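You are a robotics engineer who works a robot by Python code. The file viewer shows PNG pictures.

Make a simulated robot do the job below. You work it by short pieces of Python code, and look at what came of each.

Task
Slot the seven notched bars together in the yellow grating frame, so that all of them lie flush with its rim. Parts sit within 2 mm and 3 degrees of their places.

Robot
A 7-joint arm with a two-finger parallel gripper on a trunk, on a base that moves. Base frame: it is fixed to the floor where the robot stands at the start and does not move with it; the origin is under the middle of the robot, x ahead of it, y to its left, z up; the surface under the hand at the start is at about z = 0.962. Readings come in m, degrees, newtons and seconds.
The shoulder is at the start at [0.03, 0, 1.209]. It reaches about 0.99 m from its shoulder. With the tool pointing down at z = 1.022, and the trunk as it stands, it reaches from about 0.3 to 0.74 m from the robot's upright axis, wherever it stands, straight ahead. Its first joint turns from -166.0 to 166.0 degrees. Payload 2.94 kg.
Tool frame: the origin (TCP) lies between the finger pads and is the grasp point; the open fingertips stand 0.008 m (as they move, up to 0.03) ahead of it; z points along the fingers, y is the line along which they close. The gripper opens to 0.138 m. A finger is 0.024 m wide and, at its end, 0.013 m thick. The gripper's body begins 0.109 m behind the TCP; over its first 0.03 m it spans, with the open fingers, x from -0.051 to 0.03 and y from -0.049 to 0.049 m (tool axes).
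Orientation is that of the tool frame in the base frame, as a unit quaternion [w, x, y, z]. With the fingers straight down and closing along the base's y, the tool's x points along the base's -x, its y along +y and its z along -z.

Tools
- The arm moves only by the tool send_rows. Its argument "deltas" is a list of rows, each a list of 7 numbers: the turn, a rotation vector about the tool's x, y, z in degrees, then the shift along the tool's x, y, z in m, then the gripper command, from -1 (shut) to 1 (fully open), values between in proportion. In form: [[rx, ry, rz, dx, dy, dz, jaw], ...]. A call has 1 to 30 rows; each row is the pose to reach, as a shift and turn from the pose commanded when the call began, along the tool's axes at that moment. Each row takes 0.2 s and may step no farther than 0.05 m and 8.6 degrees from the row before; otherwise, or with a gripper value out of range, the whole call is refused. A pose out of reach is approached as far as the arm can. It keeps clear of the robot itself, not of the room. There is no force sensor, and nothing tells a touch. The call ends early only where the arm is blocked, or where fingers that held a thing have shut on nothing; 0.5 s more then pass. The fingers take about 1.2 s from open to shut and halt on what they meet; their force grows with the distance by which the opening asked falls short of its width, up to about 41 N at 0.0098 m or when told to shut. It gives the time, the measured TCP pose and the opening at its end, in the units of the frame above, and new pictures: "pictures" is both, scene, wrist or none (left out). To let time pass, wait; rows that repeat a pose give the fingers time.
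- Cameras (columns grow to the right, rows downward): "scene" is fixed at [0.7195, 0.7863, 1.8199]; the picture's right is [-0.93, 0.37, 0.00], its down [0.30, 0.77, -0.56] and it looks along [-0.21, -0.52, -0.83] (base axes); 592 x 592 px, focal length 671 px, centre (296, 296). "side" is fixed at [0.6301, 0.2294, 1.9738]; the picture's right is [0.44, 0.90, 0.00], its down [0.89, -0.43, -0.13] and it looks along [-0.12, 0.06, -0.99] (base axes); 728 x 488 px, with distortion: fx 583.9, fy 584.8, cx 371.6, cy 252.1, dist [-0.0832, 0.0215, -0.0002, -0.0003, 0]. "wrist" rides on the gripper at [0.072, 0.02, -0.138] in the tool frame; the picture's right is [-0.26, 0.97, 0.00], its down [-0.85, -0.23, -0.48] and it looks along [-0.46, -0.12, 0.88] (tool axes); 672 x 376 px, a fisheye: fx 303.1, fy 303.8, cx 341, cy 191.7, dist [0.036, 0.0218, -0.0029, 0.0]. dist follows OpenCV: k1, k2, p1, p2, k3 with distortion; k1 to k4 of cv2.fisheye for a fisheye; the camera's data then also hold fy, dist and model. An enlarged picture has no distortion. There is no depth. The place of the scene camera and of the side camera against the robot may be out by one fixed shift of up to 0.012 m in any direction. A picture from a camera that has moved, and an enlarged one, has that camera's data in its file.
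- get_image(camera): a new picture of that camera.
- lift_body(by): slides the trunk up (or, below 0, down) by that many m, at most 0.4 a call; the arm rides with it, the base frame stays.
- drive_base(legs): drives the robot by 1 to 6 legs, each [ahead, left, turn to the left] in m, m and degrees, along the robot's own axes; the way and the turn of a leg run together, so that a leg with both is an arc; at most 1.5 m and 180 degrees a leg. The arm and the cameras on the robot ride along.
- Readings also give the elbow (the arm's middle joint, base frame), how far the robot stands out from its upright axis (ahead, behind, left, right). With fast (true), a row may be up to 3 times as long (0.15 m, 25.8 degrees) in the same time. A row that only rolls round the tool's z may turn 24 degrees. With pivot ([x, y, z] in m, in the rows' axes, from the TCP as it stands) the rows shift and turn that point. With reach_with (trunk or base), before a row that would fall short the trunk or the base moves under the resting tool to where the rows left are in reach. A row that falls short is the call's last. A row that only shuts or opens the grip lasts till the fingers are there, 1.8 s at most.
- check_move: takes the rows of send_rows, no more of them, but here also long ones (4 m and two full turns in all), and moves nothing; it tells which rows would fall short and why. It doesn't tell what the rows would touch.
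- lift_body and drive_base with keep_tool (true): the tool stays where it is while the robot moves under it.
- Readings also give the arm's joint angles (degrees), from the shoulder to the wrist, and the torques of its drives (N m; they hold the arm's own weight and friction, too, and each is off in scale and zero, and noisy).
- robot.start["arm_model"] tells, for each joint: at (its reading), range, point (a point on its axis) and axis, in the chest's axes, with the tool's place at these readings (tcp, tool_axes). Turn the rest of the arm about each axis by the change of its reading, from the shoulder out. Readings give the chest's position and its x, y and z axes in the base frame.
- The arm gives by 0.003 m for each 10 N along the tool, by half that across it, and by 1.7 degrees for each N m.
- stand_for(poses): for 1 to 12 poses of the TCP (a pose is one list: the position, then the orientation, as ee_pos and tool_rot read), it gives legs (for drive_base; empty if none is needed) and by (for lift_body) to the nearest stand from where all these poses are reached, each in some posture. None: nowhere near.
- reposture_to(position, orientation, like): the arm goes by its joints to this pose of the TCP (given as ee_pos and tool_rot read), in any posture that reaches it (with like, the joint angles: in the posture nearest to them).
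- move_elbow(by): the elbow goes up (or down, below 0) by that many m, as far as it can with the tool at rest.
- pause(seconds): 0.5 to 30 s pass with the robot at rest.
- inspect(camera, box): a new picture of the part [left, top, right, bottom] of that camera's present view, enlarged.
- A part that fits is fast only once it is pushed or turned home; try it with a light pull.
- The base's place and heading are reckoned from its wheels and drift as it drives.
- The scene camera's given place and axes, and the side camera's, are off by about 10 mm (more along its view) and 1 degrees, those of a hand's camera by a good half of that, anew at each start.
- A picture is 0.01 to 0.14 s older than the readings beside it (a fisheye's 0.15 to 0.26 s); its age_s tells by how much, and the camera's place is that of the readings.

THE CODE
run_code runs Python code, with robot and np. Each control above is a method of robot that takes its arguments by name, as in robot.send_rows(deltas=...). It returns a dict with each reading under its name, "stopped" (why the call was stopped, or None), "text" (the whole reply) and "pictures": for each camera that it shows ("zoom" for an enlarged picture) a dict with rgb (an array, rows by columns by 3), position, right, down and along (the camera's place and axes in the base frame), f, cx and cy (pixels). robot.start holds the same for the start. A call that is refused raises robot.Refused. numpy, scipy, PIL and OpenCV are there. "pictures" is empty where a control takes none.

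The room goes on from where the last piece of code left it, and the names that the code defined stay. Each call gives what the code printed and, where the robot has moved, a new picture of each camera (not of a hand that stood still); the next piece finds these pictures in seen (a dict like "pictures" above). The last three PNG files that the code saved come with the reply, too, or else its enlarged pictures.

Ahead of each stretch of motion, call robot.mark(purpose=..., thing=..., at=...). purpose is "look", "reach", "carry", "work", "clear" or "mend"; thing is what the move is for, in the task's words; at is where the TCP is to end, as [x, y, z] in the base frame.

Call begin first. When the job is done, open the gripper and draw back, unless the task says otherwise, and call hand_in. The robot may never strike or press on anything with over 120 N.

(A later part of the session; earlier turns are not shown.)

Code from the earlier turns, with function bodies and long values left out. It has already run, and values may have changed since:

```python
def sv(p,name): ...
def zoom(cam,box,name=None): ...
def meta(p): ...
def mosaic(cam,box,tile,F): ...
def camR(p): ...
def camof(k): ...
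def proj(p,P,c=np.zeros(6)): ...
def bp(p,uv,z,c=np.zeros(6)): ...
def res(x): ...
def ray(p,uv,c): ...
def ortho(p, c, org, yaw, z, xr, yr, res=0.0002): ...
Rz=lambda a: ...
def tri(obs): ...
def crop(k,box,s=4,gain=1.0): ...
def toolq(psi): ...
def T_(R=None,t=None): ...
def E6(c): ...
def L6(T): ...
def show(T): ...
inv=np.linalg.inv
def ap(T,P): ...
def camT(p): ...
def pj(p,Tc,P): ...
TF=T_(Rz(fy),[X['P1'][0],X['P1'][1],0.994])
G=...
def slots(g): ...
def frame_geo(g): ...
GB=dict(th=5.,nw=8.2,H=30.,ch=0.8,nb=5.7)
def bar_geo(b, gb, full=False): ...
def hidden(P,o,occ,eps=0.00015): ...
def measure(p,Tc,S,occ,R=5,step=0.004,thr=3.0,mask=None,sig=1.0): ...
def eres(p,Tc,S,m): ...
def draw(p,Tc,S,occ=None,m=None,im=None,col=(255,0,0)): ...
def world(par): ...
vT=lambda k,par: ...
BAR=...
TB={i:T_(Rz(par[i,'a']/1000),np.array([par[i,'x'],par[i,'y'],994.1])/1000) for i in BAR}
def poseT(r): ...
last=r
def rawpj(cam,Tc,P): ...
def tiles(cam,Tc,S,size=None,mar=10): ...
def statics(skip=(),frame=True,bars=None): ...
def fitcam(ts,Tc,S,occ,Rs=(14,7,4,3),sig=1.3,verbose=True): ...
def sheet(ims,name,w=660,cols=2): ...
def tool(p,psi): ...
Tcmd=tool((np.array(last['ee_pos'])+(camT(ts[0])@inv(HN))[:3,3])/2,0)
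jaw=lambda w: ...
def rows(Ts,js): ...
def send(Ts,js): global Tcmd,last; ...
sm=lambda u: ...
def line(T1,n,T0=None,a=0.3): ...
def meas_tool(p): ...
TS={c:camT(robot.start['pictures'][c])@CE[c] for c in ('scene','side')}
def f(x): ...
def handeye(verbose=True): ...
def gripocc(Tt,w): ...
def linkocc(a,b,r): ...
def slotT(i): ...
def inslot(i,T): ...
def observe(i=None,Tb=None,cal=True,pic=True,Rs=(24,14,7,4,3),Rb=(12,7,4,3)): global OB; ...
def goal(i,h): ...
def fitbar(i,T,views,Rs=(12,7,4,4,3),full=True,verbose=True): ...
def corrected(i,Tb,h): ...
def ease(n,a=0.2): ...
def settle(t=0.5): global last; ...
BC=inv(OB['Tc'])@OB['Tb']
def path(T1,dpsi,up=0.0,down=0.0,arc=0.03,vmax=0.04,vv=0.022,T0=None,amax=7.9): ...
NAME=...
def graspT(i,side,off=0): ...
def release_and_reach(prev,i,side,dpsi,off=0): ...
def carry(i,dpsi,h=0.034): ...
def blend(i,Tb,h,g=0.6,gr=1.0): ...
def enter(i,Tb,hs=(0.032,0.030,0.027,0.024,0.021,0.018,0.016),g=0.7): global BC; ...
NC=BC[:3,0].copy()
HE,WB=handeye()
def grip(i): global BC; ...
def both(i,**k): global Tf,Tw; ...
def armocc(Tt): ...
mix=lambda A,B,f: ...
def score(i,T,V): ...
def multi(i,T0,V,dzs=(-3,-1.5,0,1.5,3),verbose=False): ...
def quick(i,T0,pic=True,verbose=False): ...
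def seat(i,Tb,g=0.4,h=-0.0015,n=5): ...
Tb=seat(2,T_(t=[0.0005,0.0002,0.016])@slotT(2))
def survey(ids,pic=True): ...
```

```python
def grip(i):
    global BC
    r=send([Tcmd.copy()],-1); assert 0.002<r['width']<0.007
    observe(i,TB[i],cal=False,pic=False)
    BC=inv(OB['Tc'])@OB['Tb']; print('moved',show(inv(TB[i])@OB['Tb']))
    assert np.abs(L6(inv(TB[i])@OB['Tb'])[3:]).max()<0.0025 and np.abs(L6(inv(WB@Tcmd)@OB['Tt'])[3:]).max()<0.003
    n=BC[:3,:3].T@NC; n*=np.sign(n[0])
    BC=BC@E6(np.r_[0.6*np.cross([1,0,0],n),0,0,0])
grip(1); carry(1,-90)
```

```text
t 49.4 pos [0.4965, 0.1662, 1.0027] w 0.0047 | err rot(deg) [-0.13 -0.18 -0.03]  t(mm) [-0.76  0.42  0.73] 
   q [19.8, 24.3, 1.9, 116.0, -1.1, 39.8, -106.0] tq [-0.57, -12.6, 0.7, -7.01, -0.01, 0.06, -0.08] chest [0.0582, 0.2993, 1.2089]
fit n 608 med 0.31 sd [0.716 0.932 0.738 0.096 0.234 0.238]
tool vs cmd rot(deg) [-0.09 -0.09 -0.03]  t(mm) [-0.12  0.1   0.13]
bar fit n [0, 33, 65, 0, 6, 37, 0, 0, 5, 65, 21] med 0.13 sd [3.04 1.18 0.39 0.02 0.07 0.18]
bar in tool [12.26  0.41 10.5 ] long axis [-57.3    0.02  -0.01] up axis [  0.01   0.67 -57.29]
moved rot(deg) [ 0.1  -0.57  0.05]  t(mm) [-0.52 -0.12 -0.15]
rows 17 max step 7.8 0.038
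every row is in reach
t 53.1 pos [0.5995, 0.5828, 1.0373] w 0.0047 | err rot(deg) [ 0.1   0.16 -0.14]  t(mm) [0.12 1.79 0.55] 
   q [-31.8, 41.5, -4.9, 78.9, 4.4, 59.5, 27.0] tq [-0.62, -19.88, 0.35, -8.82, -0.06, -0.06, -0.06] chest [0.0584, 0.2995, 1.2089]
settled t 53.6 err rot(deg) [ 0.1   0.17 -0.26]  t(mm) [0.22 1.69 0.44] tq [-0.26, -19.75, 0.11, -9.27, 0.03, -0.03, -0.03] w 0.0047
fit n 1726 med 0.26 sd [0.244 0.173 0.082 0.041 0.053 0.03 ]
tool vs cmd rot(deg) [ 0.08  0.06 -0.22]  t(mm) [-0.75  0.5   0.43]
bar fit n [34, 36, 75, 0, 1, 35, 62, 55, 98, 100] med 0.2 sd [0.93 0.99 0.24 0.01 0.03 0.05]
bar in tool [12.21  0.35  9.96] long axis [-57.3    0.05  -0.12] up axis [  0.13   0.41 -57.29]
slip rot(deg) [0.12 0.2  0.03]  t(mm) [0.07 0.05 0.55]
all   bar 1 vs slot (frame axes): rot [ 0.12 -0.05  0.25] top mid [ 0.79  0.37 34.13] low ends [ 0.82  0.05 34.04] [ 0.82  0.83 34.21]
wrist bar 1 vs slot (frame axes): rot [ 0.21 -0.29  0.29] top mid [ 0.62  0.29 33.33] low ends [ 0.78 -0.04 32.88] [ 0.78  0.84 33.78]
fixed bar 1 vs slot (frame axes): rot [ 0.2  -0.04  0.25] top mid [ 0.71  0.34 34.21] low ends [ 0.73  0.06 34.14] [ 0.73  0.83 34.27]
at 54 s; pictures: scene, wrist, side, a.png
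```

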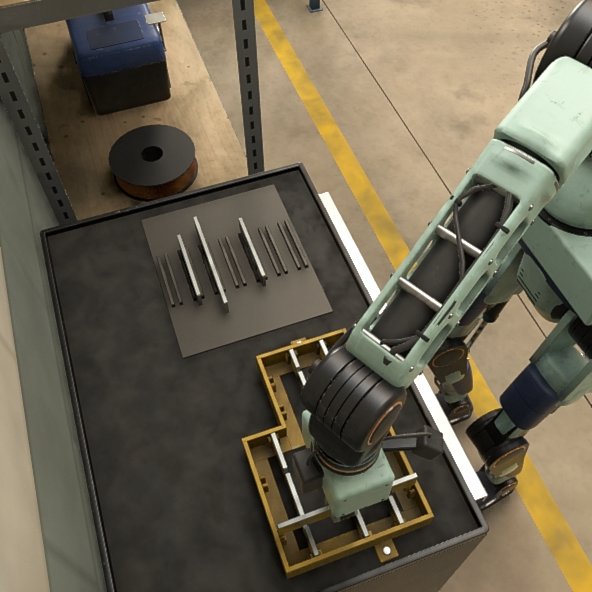

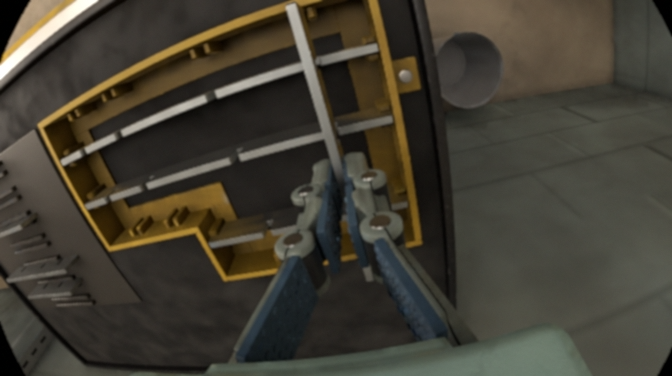

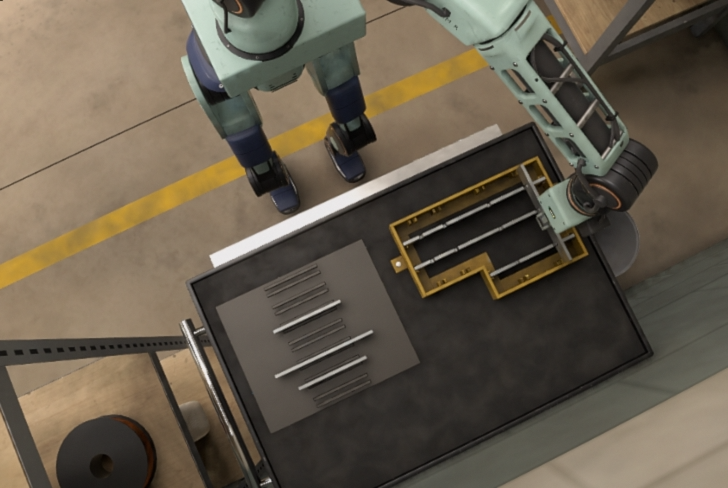

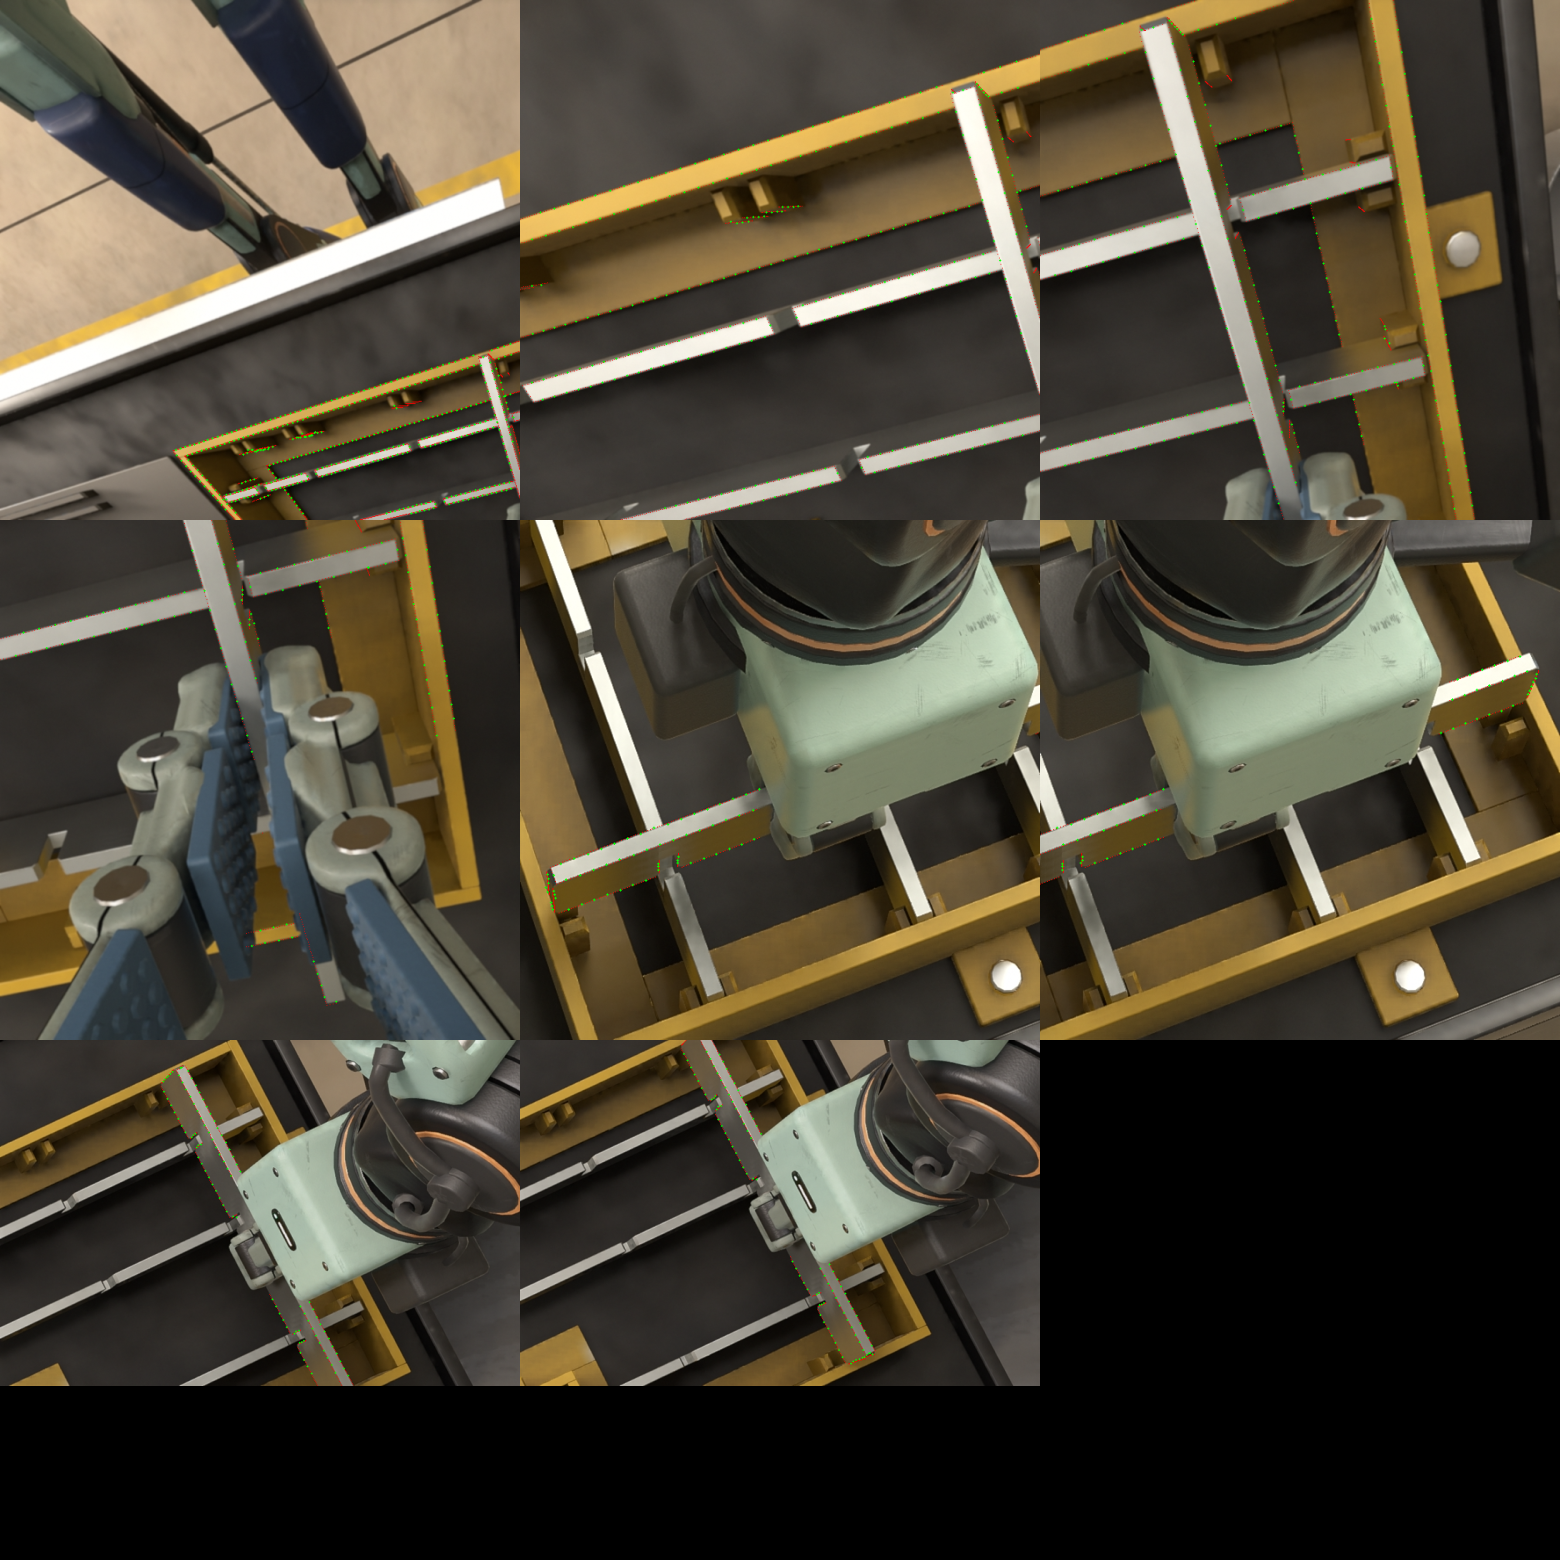

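```python
Tb=enter(1,OB['Tb'],g=0.75)
```

```text
t 55.3 pos [0.5998, 0.5819, 1.0188] w 0.0047 | err rot(deg) [0.1  0.12 0.01]  t(mm) [-0.77  1.18  0.9 ] 
   q [-31.9, 42.7, -4.9, 80.1, 4.5, 57.2, 27.3] tq [-0.7, -19.54, 0.07, -9.18, 0.03, -0.05, -0.01] chest [0.0584, 0.2995, 1.2089]
bar 1 vs slot (frame axes): rot [ 0.17  0.01 -0.23] top mid [-0.26  0.07 15.3 ] low ends [-0.26  0.51 15.31] [-0.27 -0.19 15.28]
at 55 s; pictures: scene, wrist, side, a.png
```

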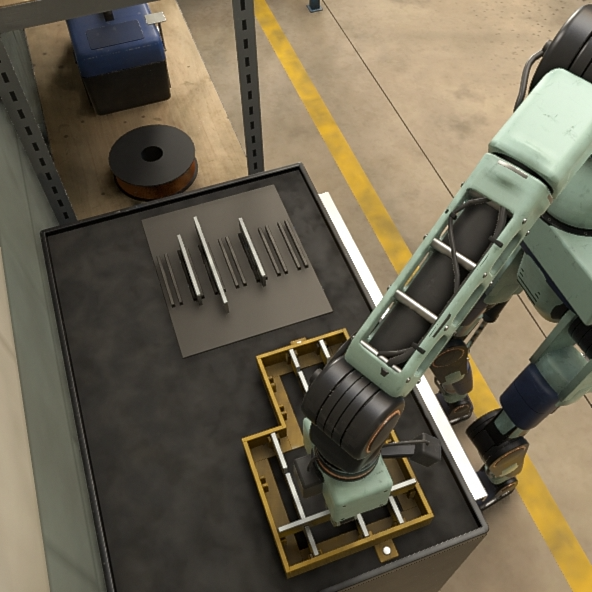

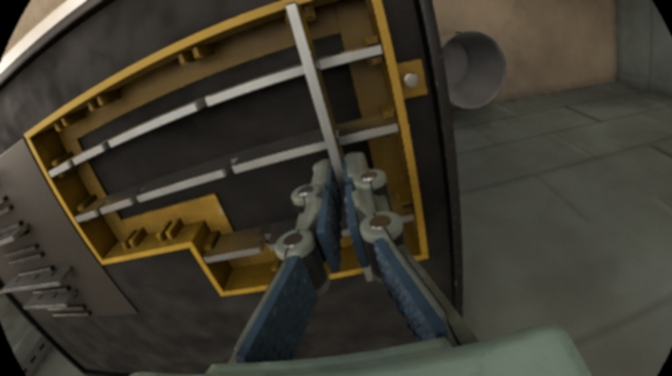

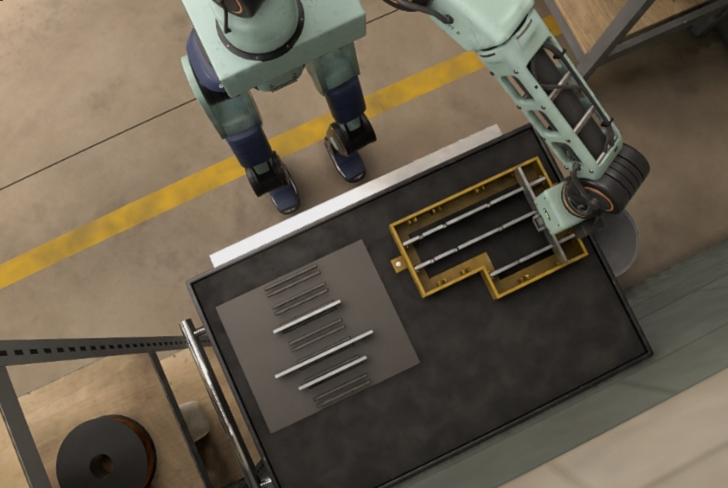

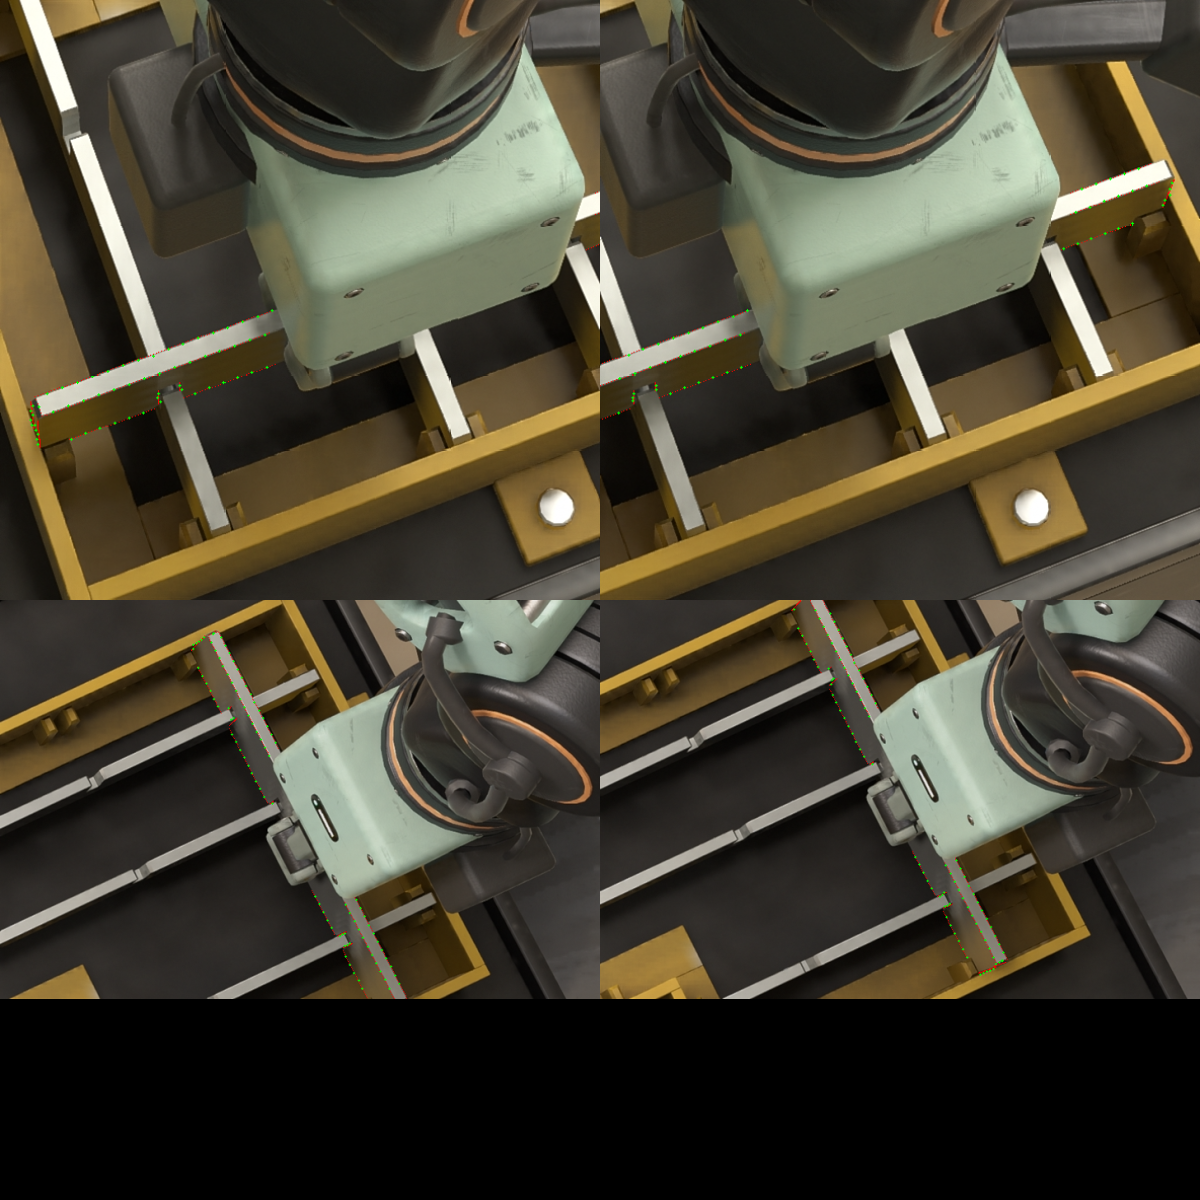

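```python
def seat(i,Tb,g=0.4,h=-0.0015,n=6):
    T1=blend(i,Tb,h,g,g)
    robot.mark(purpose='work',thing=NAME[i],at=T1[:3,3].round(4).tolist())
    send(line(T1,n),-1)
    return quick(i,T_(t=[0,0,0.001])@slotT(i))
Tb=seat(1,Tb)
```

```text
t 56.6 pos [0.5984, 0.5815, 1.0028] w 0.0047 | err rot(deg) [ 0.03  0.01 -0.01]  t(mm) [0.74 0.73 0.1 ] 
   q [-31.8, 43.8, -4.7, 80.8, 4.6, 55.2, 27.1] tq [0.04, -18.88, -0.73, -8.09, -0.28, 0.02, 0.1] chest [0.0581, 0.2995, 1.209]
bar 1 vs slot (frame axes): rot [ 0.22 -0.14 -0.11] top mid [-0.31 -0.12  0.25] low ends [-0.24  0.16  0.04] [-0.24 -0.18  0.47]
at 57 s; pictures: scene, wrist, side, a.png
```

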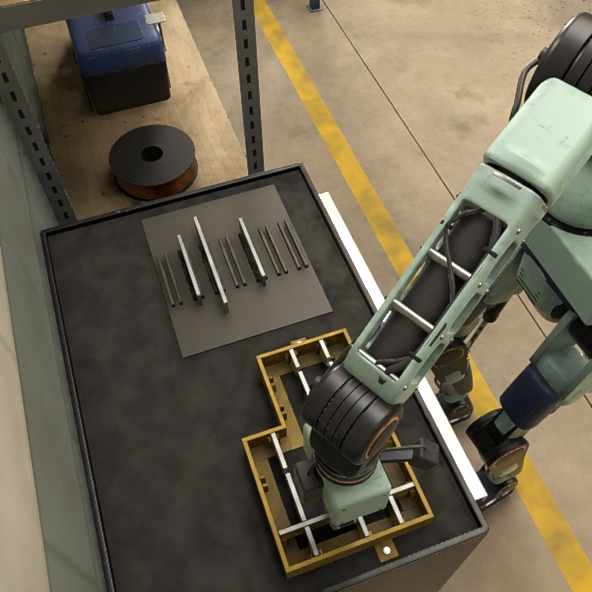

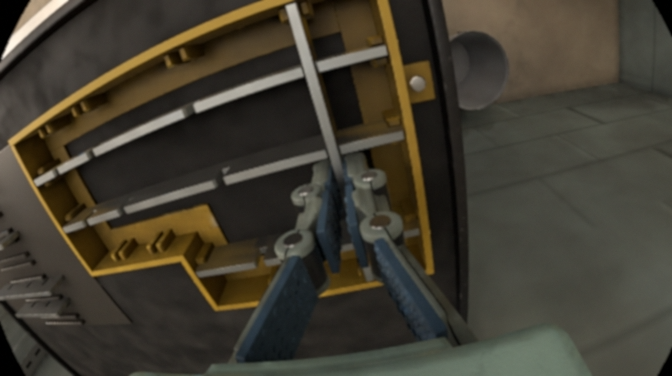

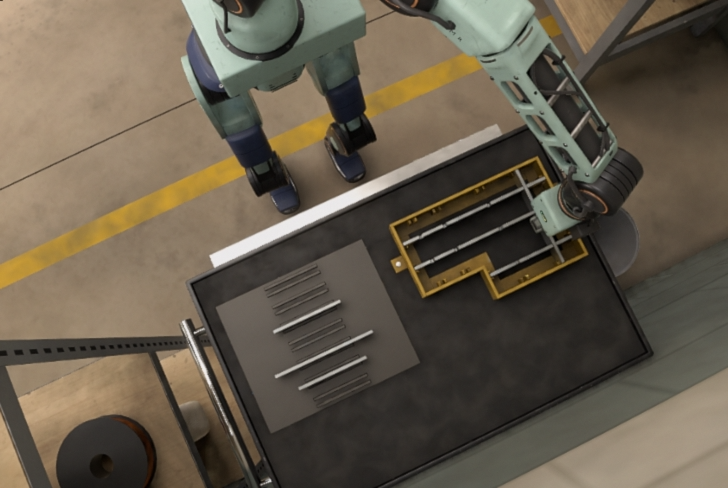

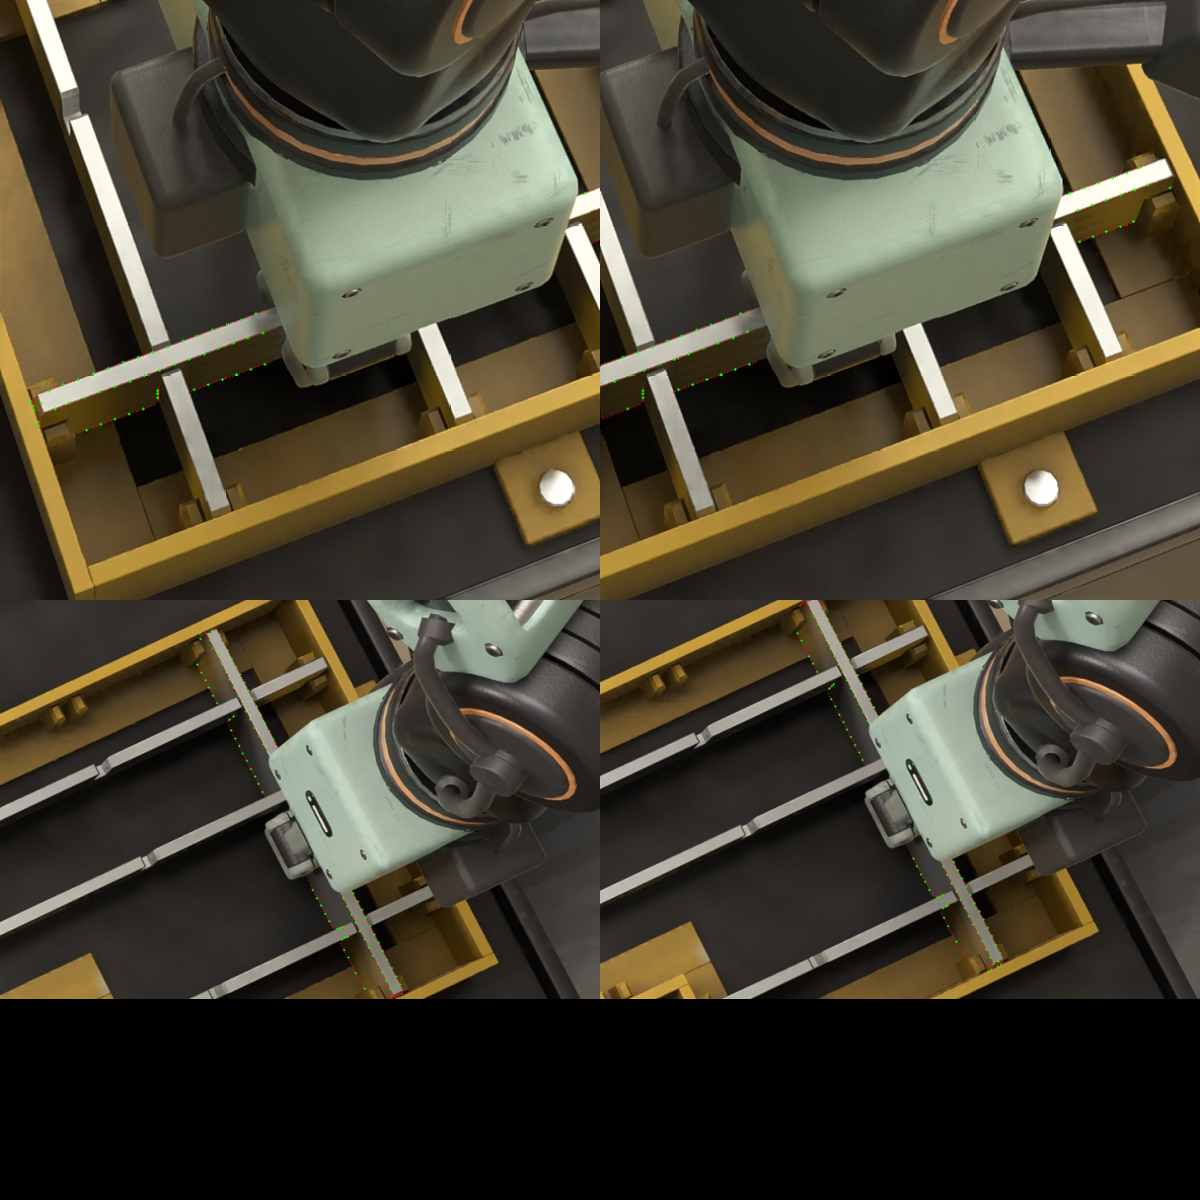

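```python
TB[1]=Tb; HE,WB=handeye(False)
release_and_reach(1,5,-1,-90,off=-0.012)
observe(5,TB[5],cal=False,pic=False)
survey([7,4,2,1]); zoom('side',[380,145,600,310],'d_f')
```

```text
rows 18 max step 7.64 0.0383
every row is in reach
t 57.4 pos [0.5994, 0.5808, 1.0034] w 0.0181 | err rot(deg) [ 0.03  0.01 -0.01]  t(mm) [-0.27  0.06 -0.51] 
   q [-31.8, 43.9, -4.7, 80.9, 4.6, 55.0, 27.1] tq [-0.72, -18.31, 0.21, -8.26, 0.02, 0.0, -0.03] chest [0.0582, 0.2993, 1.2089]
t 61.4 pos [0.631, 0.1396, 1.0017] w 0.0181 | err rot(deg) [-0.28 -0.06 -0.14]  t(mm) [ 0.78 -1.5   1.79] 
   q [-1.5, 44.5, -27.4, 85.2, 23.3, 55.7, 58.6] tq [-0.57, -18.17, -2.42, -7.98, 0.04, -0.14, -0.05] chest [0.0583, 0.2994, 1.2094]
fit n 118 med 0.15 sd [2.464 7.35  3.899 1.34  0.608 0.4  ]
tool vs cmd rot(deg) [ 1.96  0.14 -0.05]  t(mm) [-0.97 -0.34  1.79]
bar fit n [72, 73, 38, 78, 113, 59] med 0.22 sd [2.44 1.44 0.38 0.02 0.07 0.14]
bar in tool [13.54  0.92 12.14] long axis [57.28 -0.1   1.52] up axis [  1.51  -2.17 -57.23]
bar 7 vs slot (frame axes): rot [-0.02  0.02  0.11] top mid [-0.06  0.35  0.16] low ends [0.2  0.34 0.2 ] [-0.33  0.34  0.13]
bar 4 vs slot (frame axes): rot [-0.02 -0.01  0.12] top mid [ 0.11 -0.04  0.05] low ends [-0.18 -0.05  0.  ] [ 0.4  -0.05  0.1 ]
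bar 2 vs slot (frame axes): rot [ 0.08 -0.02 -0.04] top mid [-0.3   0.02  0.32] low ends [-0.23  0.06  0.43] [-0.33  0.06  0.21]
bar 1 vs slot (frame axes): rot [ 0.12 -0.14 -0.11] top mid [-0.45 -0.1   0.21] low ends [-0.37  0.13 -0.01] [-0.37 -0.21  0.44]
at 61 s; pictures: scene, wrist, side, d_f.png
```

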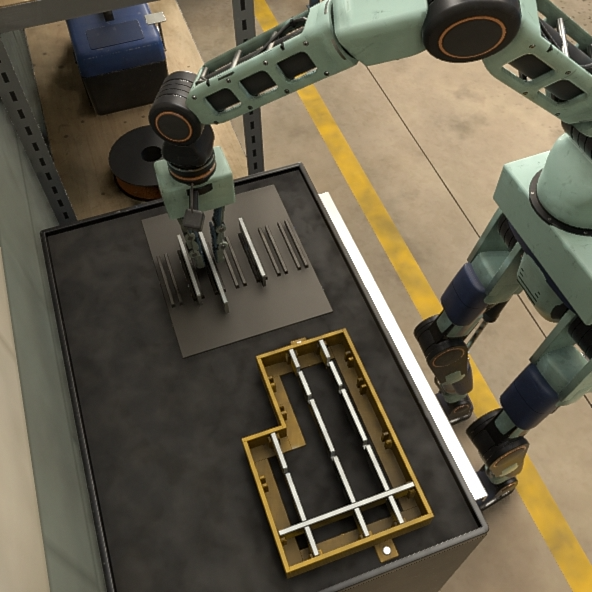

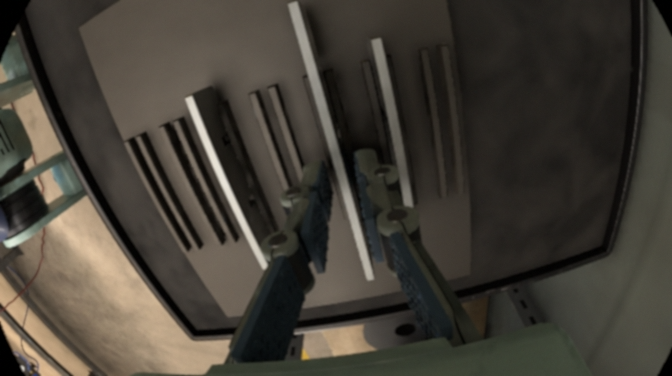

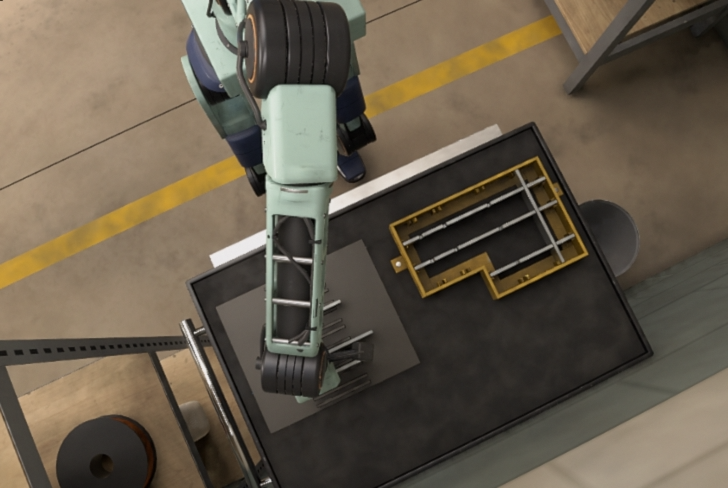

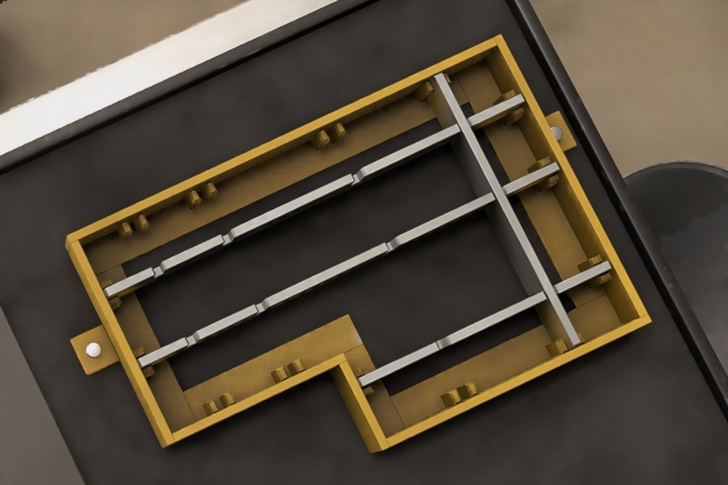

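```python
BC1=BC.copy()
def grip(i):
    global BC
    r=send([Tcmd.copy()],-1); assert 0.002<r['width']<0.007
    BC=inv(WB@Tcmd@HE)@T_(t=[0,0,0.0006])@TB[i]
    D=inv(BC)@BC1; n=D[:3,0]*np.sign(D[0,0])        # the pads' plane, as seen on the last bar
    BC=BC@E6(np.r_[np.cross([1,0,0],n),D[:3,3]@n,0,0]); print('in tool',ap(HE,BC[:3,3]))
grip(5); carry(5,90)
```

```text
t 62.1 pos [0.6311, 0.1396, 1.0017] w 0.0047 | err rot(deg) [-0.28 -0.06 -0.14]  t(mm) [ 0.78 -1.4   1.8 ] 
   q [-1.5, 44.6, -27.5, 85.2, 23.3, 55.7, 58.7] tq [-0.61, -17.79, -2.43, -8.28, 0.02, 0.0, -0.07] chest [0.0582, 0.2993, 1.2094]
in tool [0.012  0.0003 0.0099]
rows 17 max step 7.77 0.034
every row is in reach
t 66.0 pos [0.5983, 0.512, 1.038] w 0.0047 | err rot(deg) [-0.1  -0.18  0.05]  t(mm) [-0.61  0.82 -0.83] 
   q [-27.0, 36.5, -6.6, 88.1, 5.3, 55.2, 20.0] tq [-0.45, -17.95, -0.03, -8.86, 0.05, -0.1, 0.0] chest [0.0584, 0.2994, 1.2092]
settled t 66.5 err rot(deg) [-0.1  -0.18  0.05]  t(mm) [-0.41  0.71 -0.83] tq [-0.5, -18.55, -0.1, -9.14, 0.02, 0.0, -0.04] w 0.0047
fit n 1478 med 0.19 sd [0.22  0.165 0.082 0.047 0.048 0.014]
tool vs cmd rot(deg) [-0.17 -0.26  0.12]  t(mm) [ 0.05 -0.33 -0.09]
bar fit n [0, 68, 9, 0, 32, 10, 79, 77, 73, 71] med 0.18 sd [0.83 1.19 0.22 0.01 0.03 0.05]
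bar in tool [12.65  0.19  9.11] long axis [57.29 -0.07  0.29] up axis [  0.29   0.03 -57.3 ]
slip rot(deg) [-0.29 -0.38 -0.03]  t(mm) [-0.1   0.65  0.79]
all   bar 5 vs slot (frame axes): rot [ 0.56 -0.55 -0.15] top mid [-0.66 -0.38 34.82] low ends [-0.37 -0.32 35.67] [-0.36  0.15 33.97]
wrist bar 5 vs slot (frame axes): rot [ 0.76 -0.75 -0.13] top mid [-0.77 -0.44 34.26] low ends [-0.39 -0.25 35.41] [-0.38  0.16 33.11]
fixed bar 5 vs slot (frame axes): rot [ 0.56 -0.56 -0.16] top mid [-0.68 -0.38 34.84] low ends [-0.39 -0.33 35.71] [-0.38  0.16 33.98]
at 66 s; pictures: scene, wrist, side, a.png
```

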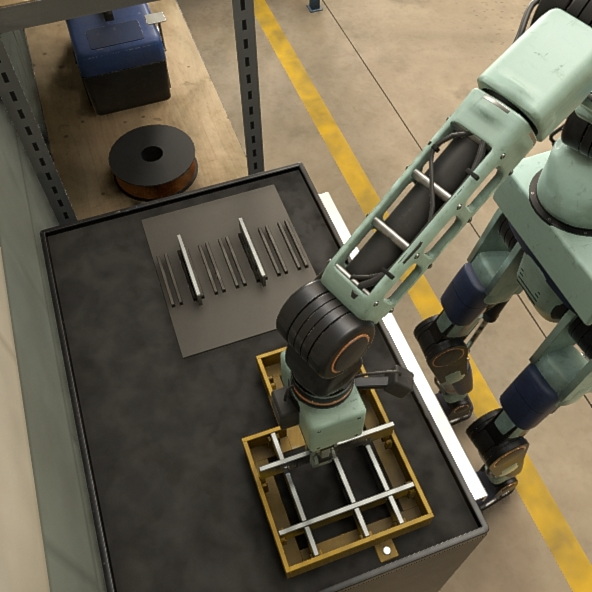

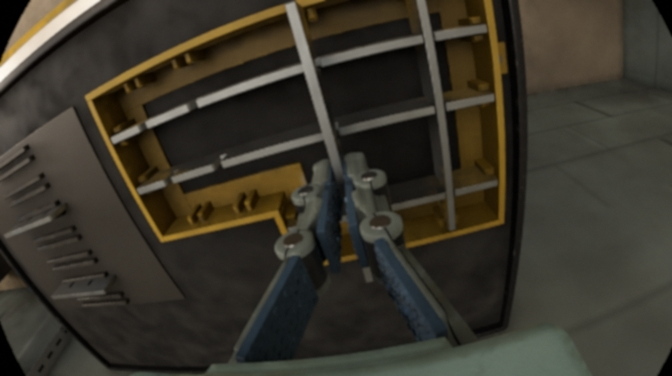

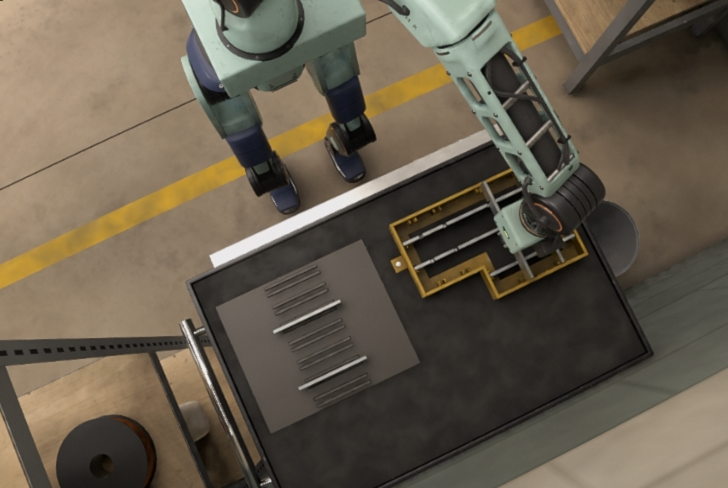

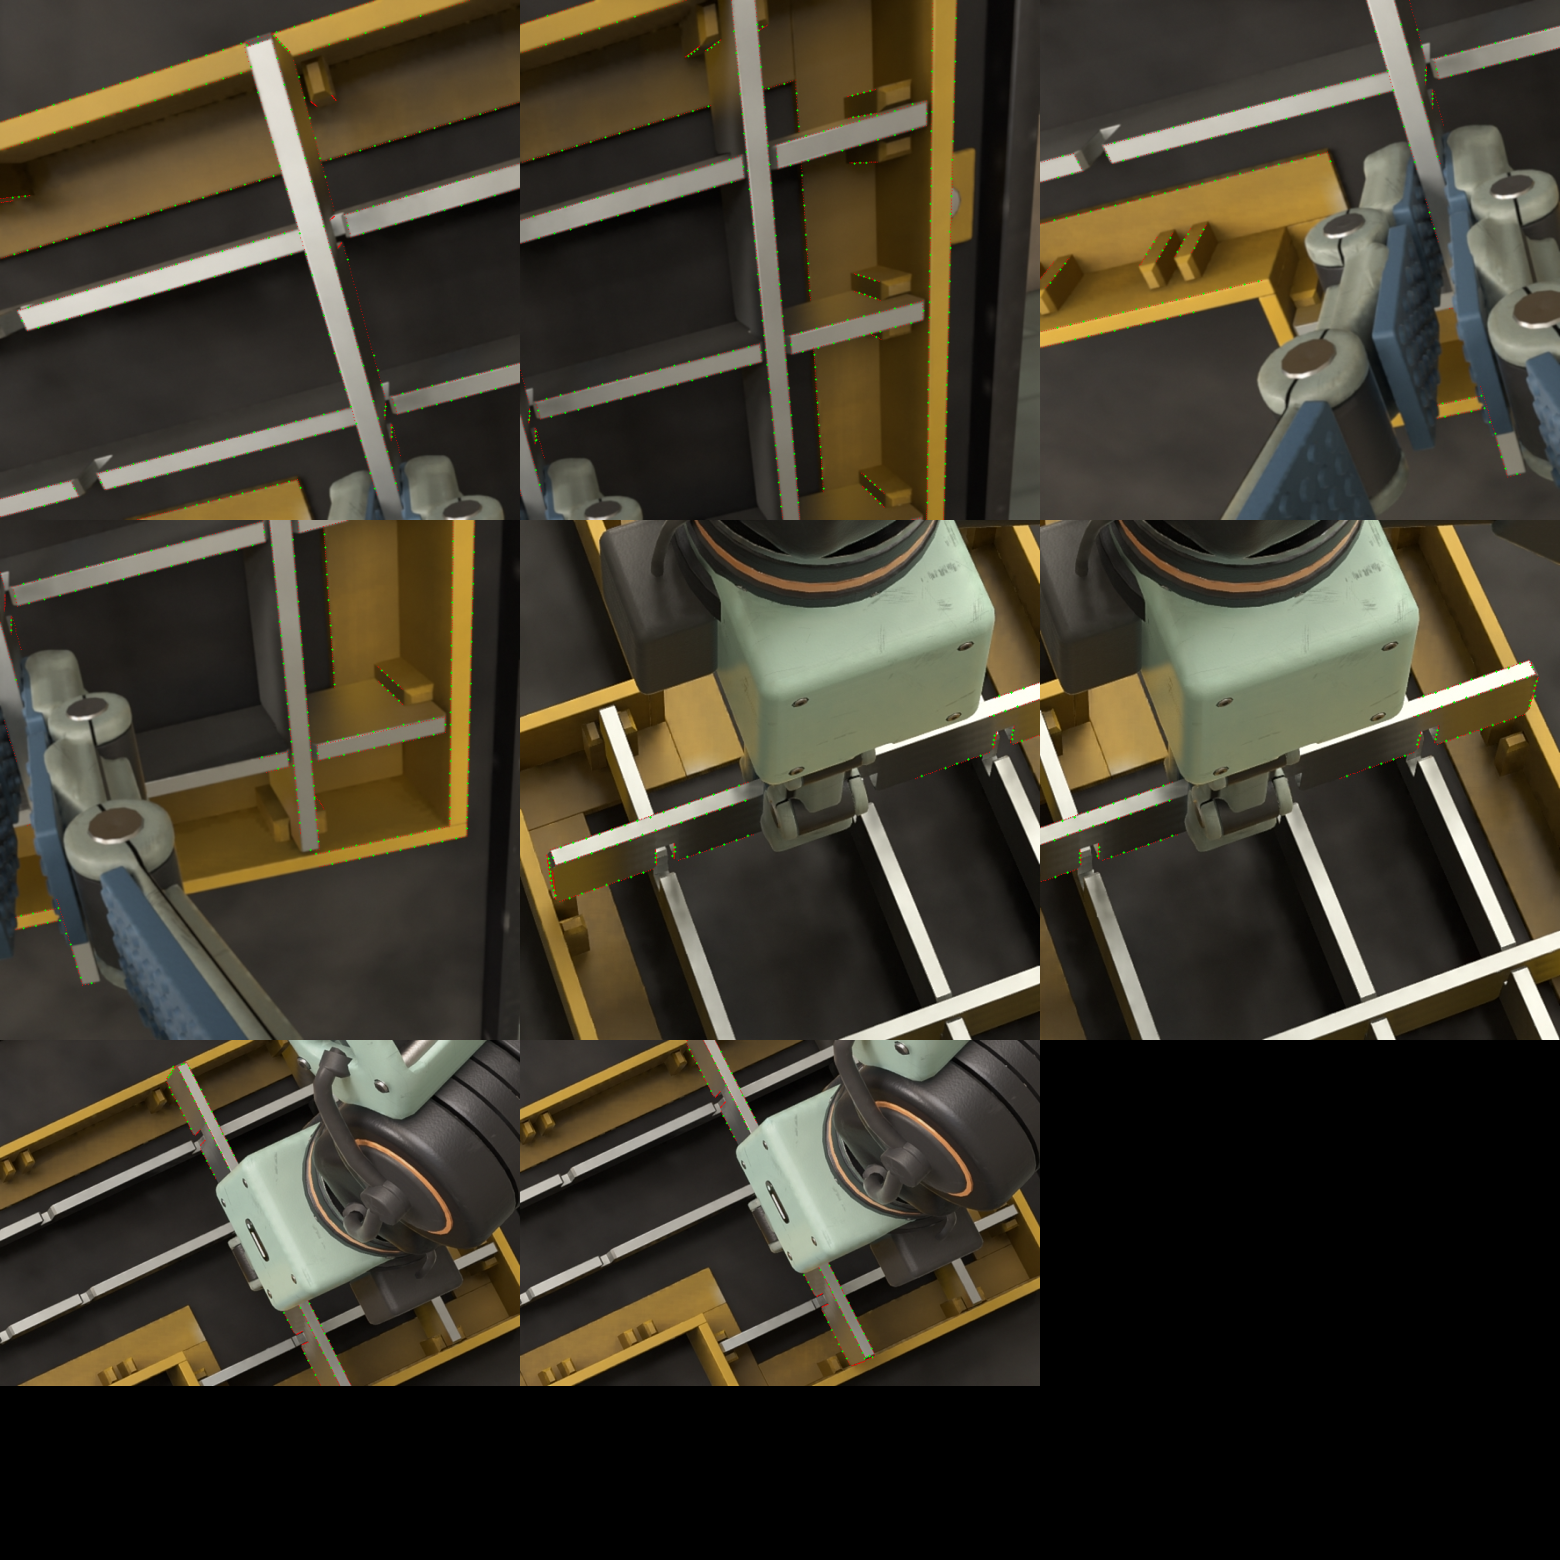

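```python
def insert(i,Tb):
    Tb=enter(i,Tb,g=0.65)
    e=L6(inv(slotT(i))@Tb)
    assert e[5]<0.0185 and abs(e[0])<np.radians(0.9) and np.abs(e[3:5]).max()<0.001, e
    return seat(i,Tb)
Tb=insert(5,OB['Tb'])
```

```text
t 68.2 pos [0.5985, 0.5126, 1.0174] w 0.0047 | err rot(deg) [-0.08 -0.09  0.26]  t(mm) [-0.31  1.04  0.86] 
   q [-27.3, 38.6, -6.6, 88.0, 5.1, 53.9, 20.3] tq [-0.78, -17.95, 0.28, -8.91, 0.15, 0.24, -0.08] chest [0.0584, 0.2994, 1.2092]
bar 5 vs slot (frame axes): rot [-0.04 -0.1  -0.1 ] top mid [-0.38  0.31 15.21] low ends [-0.33  0.14 15.36] [-0.32  0.43 15.05]
t 69.5 pos [0.5981, 0.512, 1.0018] w 0.0047 | err rot(deg) [-0.18 -0.13  0.3 ]  t(mm) [ 0.26  0.53 -0.25] 
   q [-27.1, 40.0, -6.4, 88.3, 5.3, 52.1, 20.2] tq [-0.58, -16.79, -0.13, -7.38, -0.08, -0.23, -0.04] chest [0.058, 0.2993, 1.2093]
bar 5 vs slot (frame axes): rot [ 0.02 -0.11 -0.1 ] top mid [-0.14 -0.05  0.22] low ends [-0.08 -0.19  0.39] [-0.08  0.12  0.05]
at 70 s; pictures: scene, wrist, side, a.png
```

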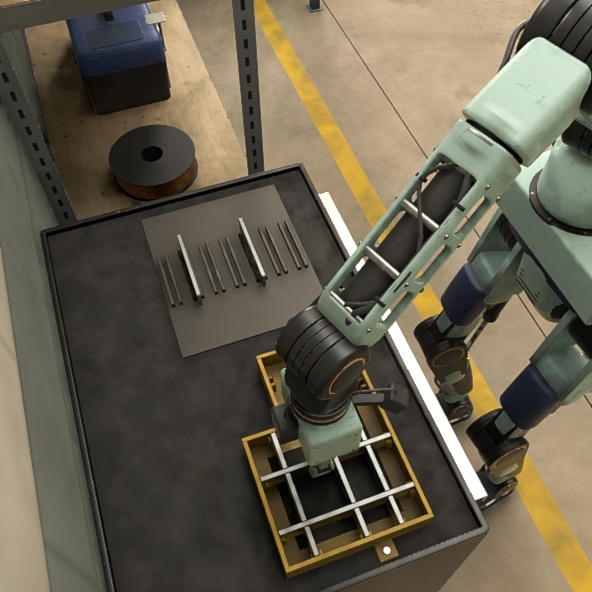

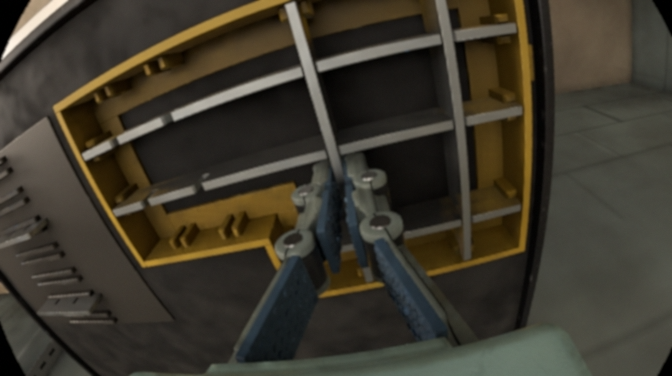

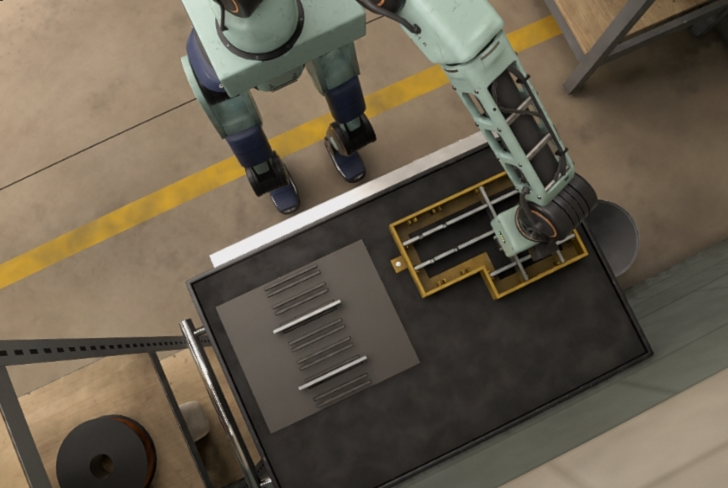

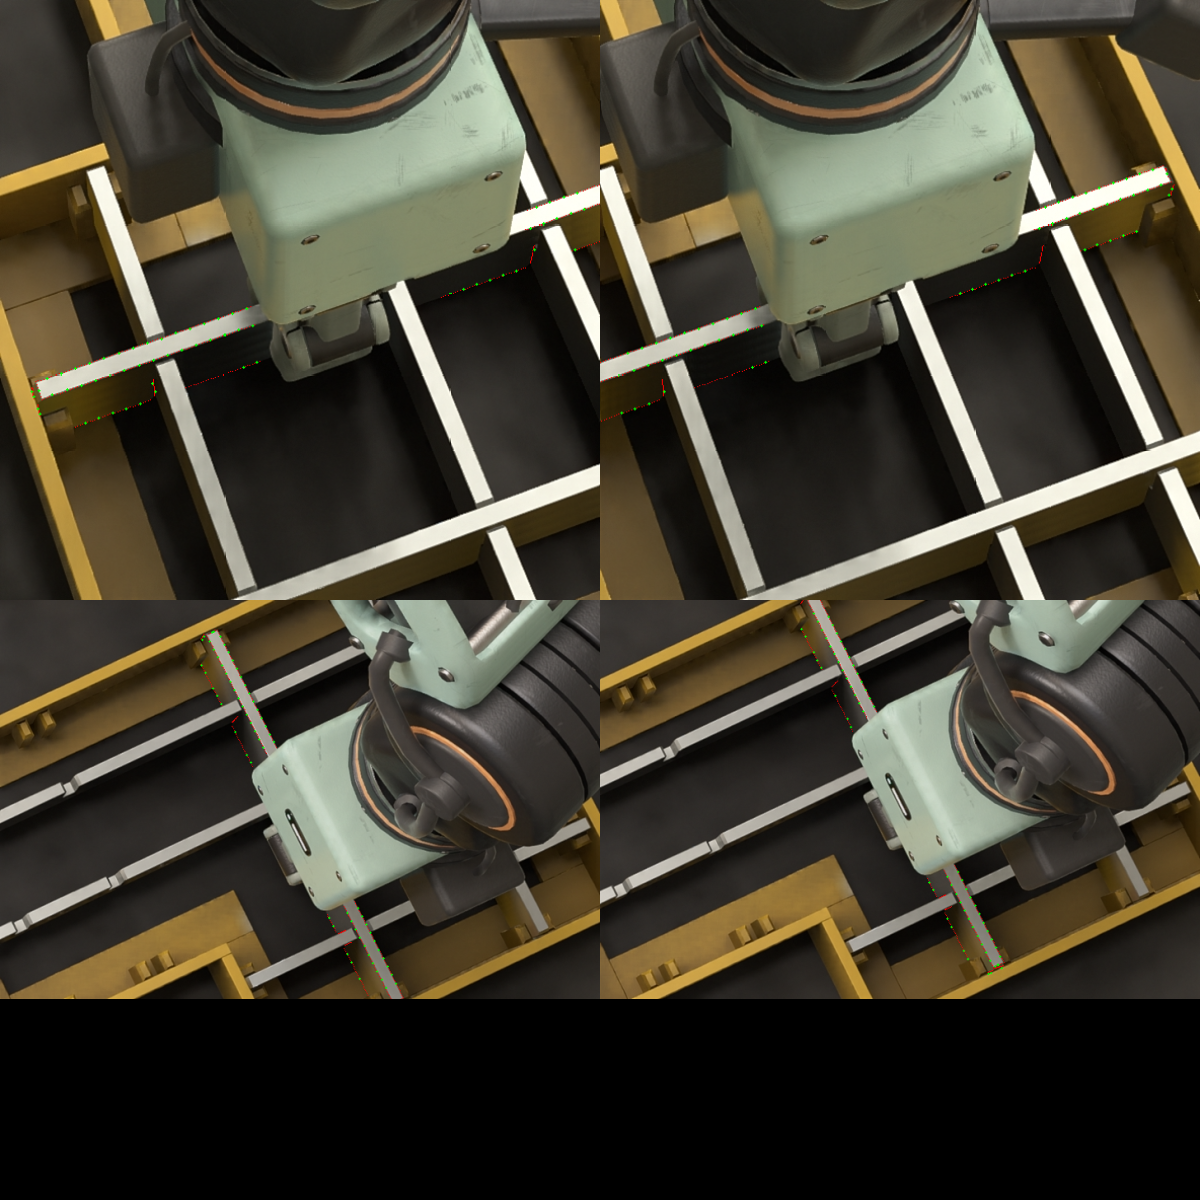

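```python
TB[5]=Tb; HE,WB=handeye(False)
release_and_reach(5,6,1,90,off=-0.005)
survey([7,4,2,1,5]); zoom('scene',[135,205,245,315],'s_g')
```

```text
rows 18 max step 7.63 0.0323
every row is in reach
t 70.1 pos [0.5985, 0.5113, 1.0006] w 0.018 | err rot(deg) [-0.18 -0.24  0.3 ]  t(mm) [-0.17 -0.16  0.95] 
   q [-27.1, 40.0, -6.4, 88.5, 5.3, 51.8, 20.1] tq [-0.5, -17.53, 0.33, -7.76, 0.01, -0.11, -0.02] chest [0.0581, 0.2993, 1.2092]
t 74.0 pos [0.666, 0.1475, 1.0024] w 0.018 | err rot(deg) [ 0.21 -0.02 -0.  ]  t(mm) [-2.27  0.72  1.19] 
   q [21.1, 46.5, 10.1, 76.4, -8.6, 57.7, -98.4] tq [-0.71, -19.64, 1.71, -8.86, -0.04, -0.07, -0.01] chest [0.0582, 0.2993, 1.2092]
bar 7 vs slot (frame axes): rot [-0.01  0.01  0.11] top mid [-0.05  0.35  0.2 ] low ends [0.21 0.35 0.21] [-0.32  0.35  0.18]
bar 4 vs slot (frame axes): rot [ 0.04 -0.03  0.13] top mid [0.1  0.02 0.19] low ends [-0.18  0.04  0.28] [0.42 0.04 0.1 ]
bar 2 vs slot (frame axes): rot [ 0.04  0.01 -0.04] top mid [-0.3   0.02  0.36] low ends [-0.25  0.04  0.42] [-0.35  0.04  0.31]
bar 1 vs slot (frame axes): rot [ 0.12 -0.14 -0.11] top mid [-0.44 -0.1   0.22] low ends [-0.37  0.12  0.01] [-0.37 -0.21  0.43]
bar 5 vs slot (frame axes): rot [ 0.13 -0.1  -0.09] top mid [-0.07 -0.14  0.19] low ends [-0.02 -0.22  0.34] [-0.02  0.06  0.04]
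at 74 s; pictures: scene, wrist, side, s_g.png
```

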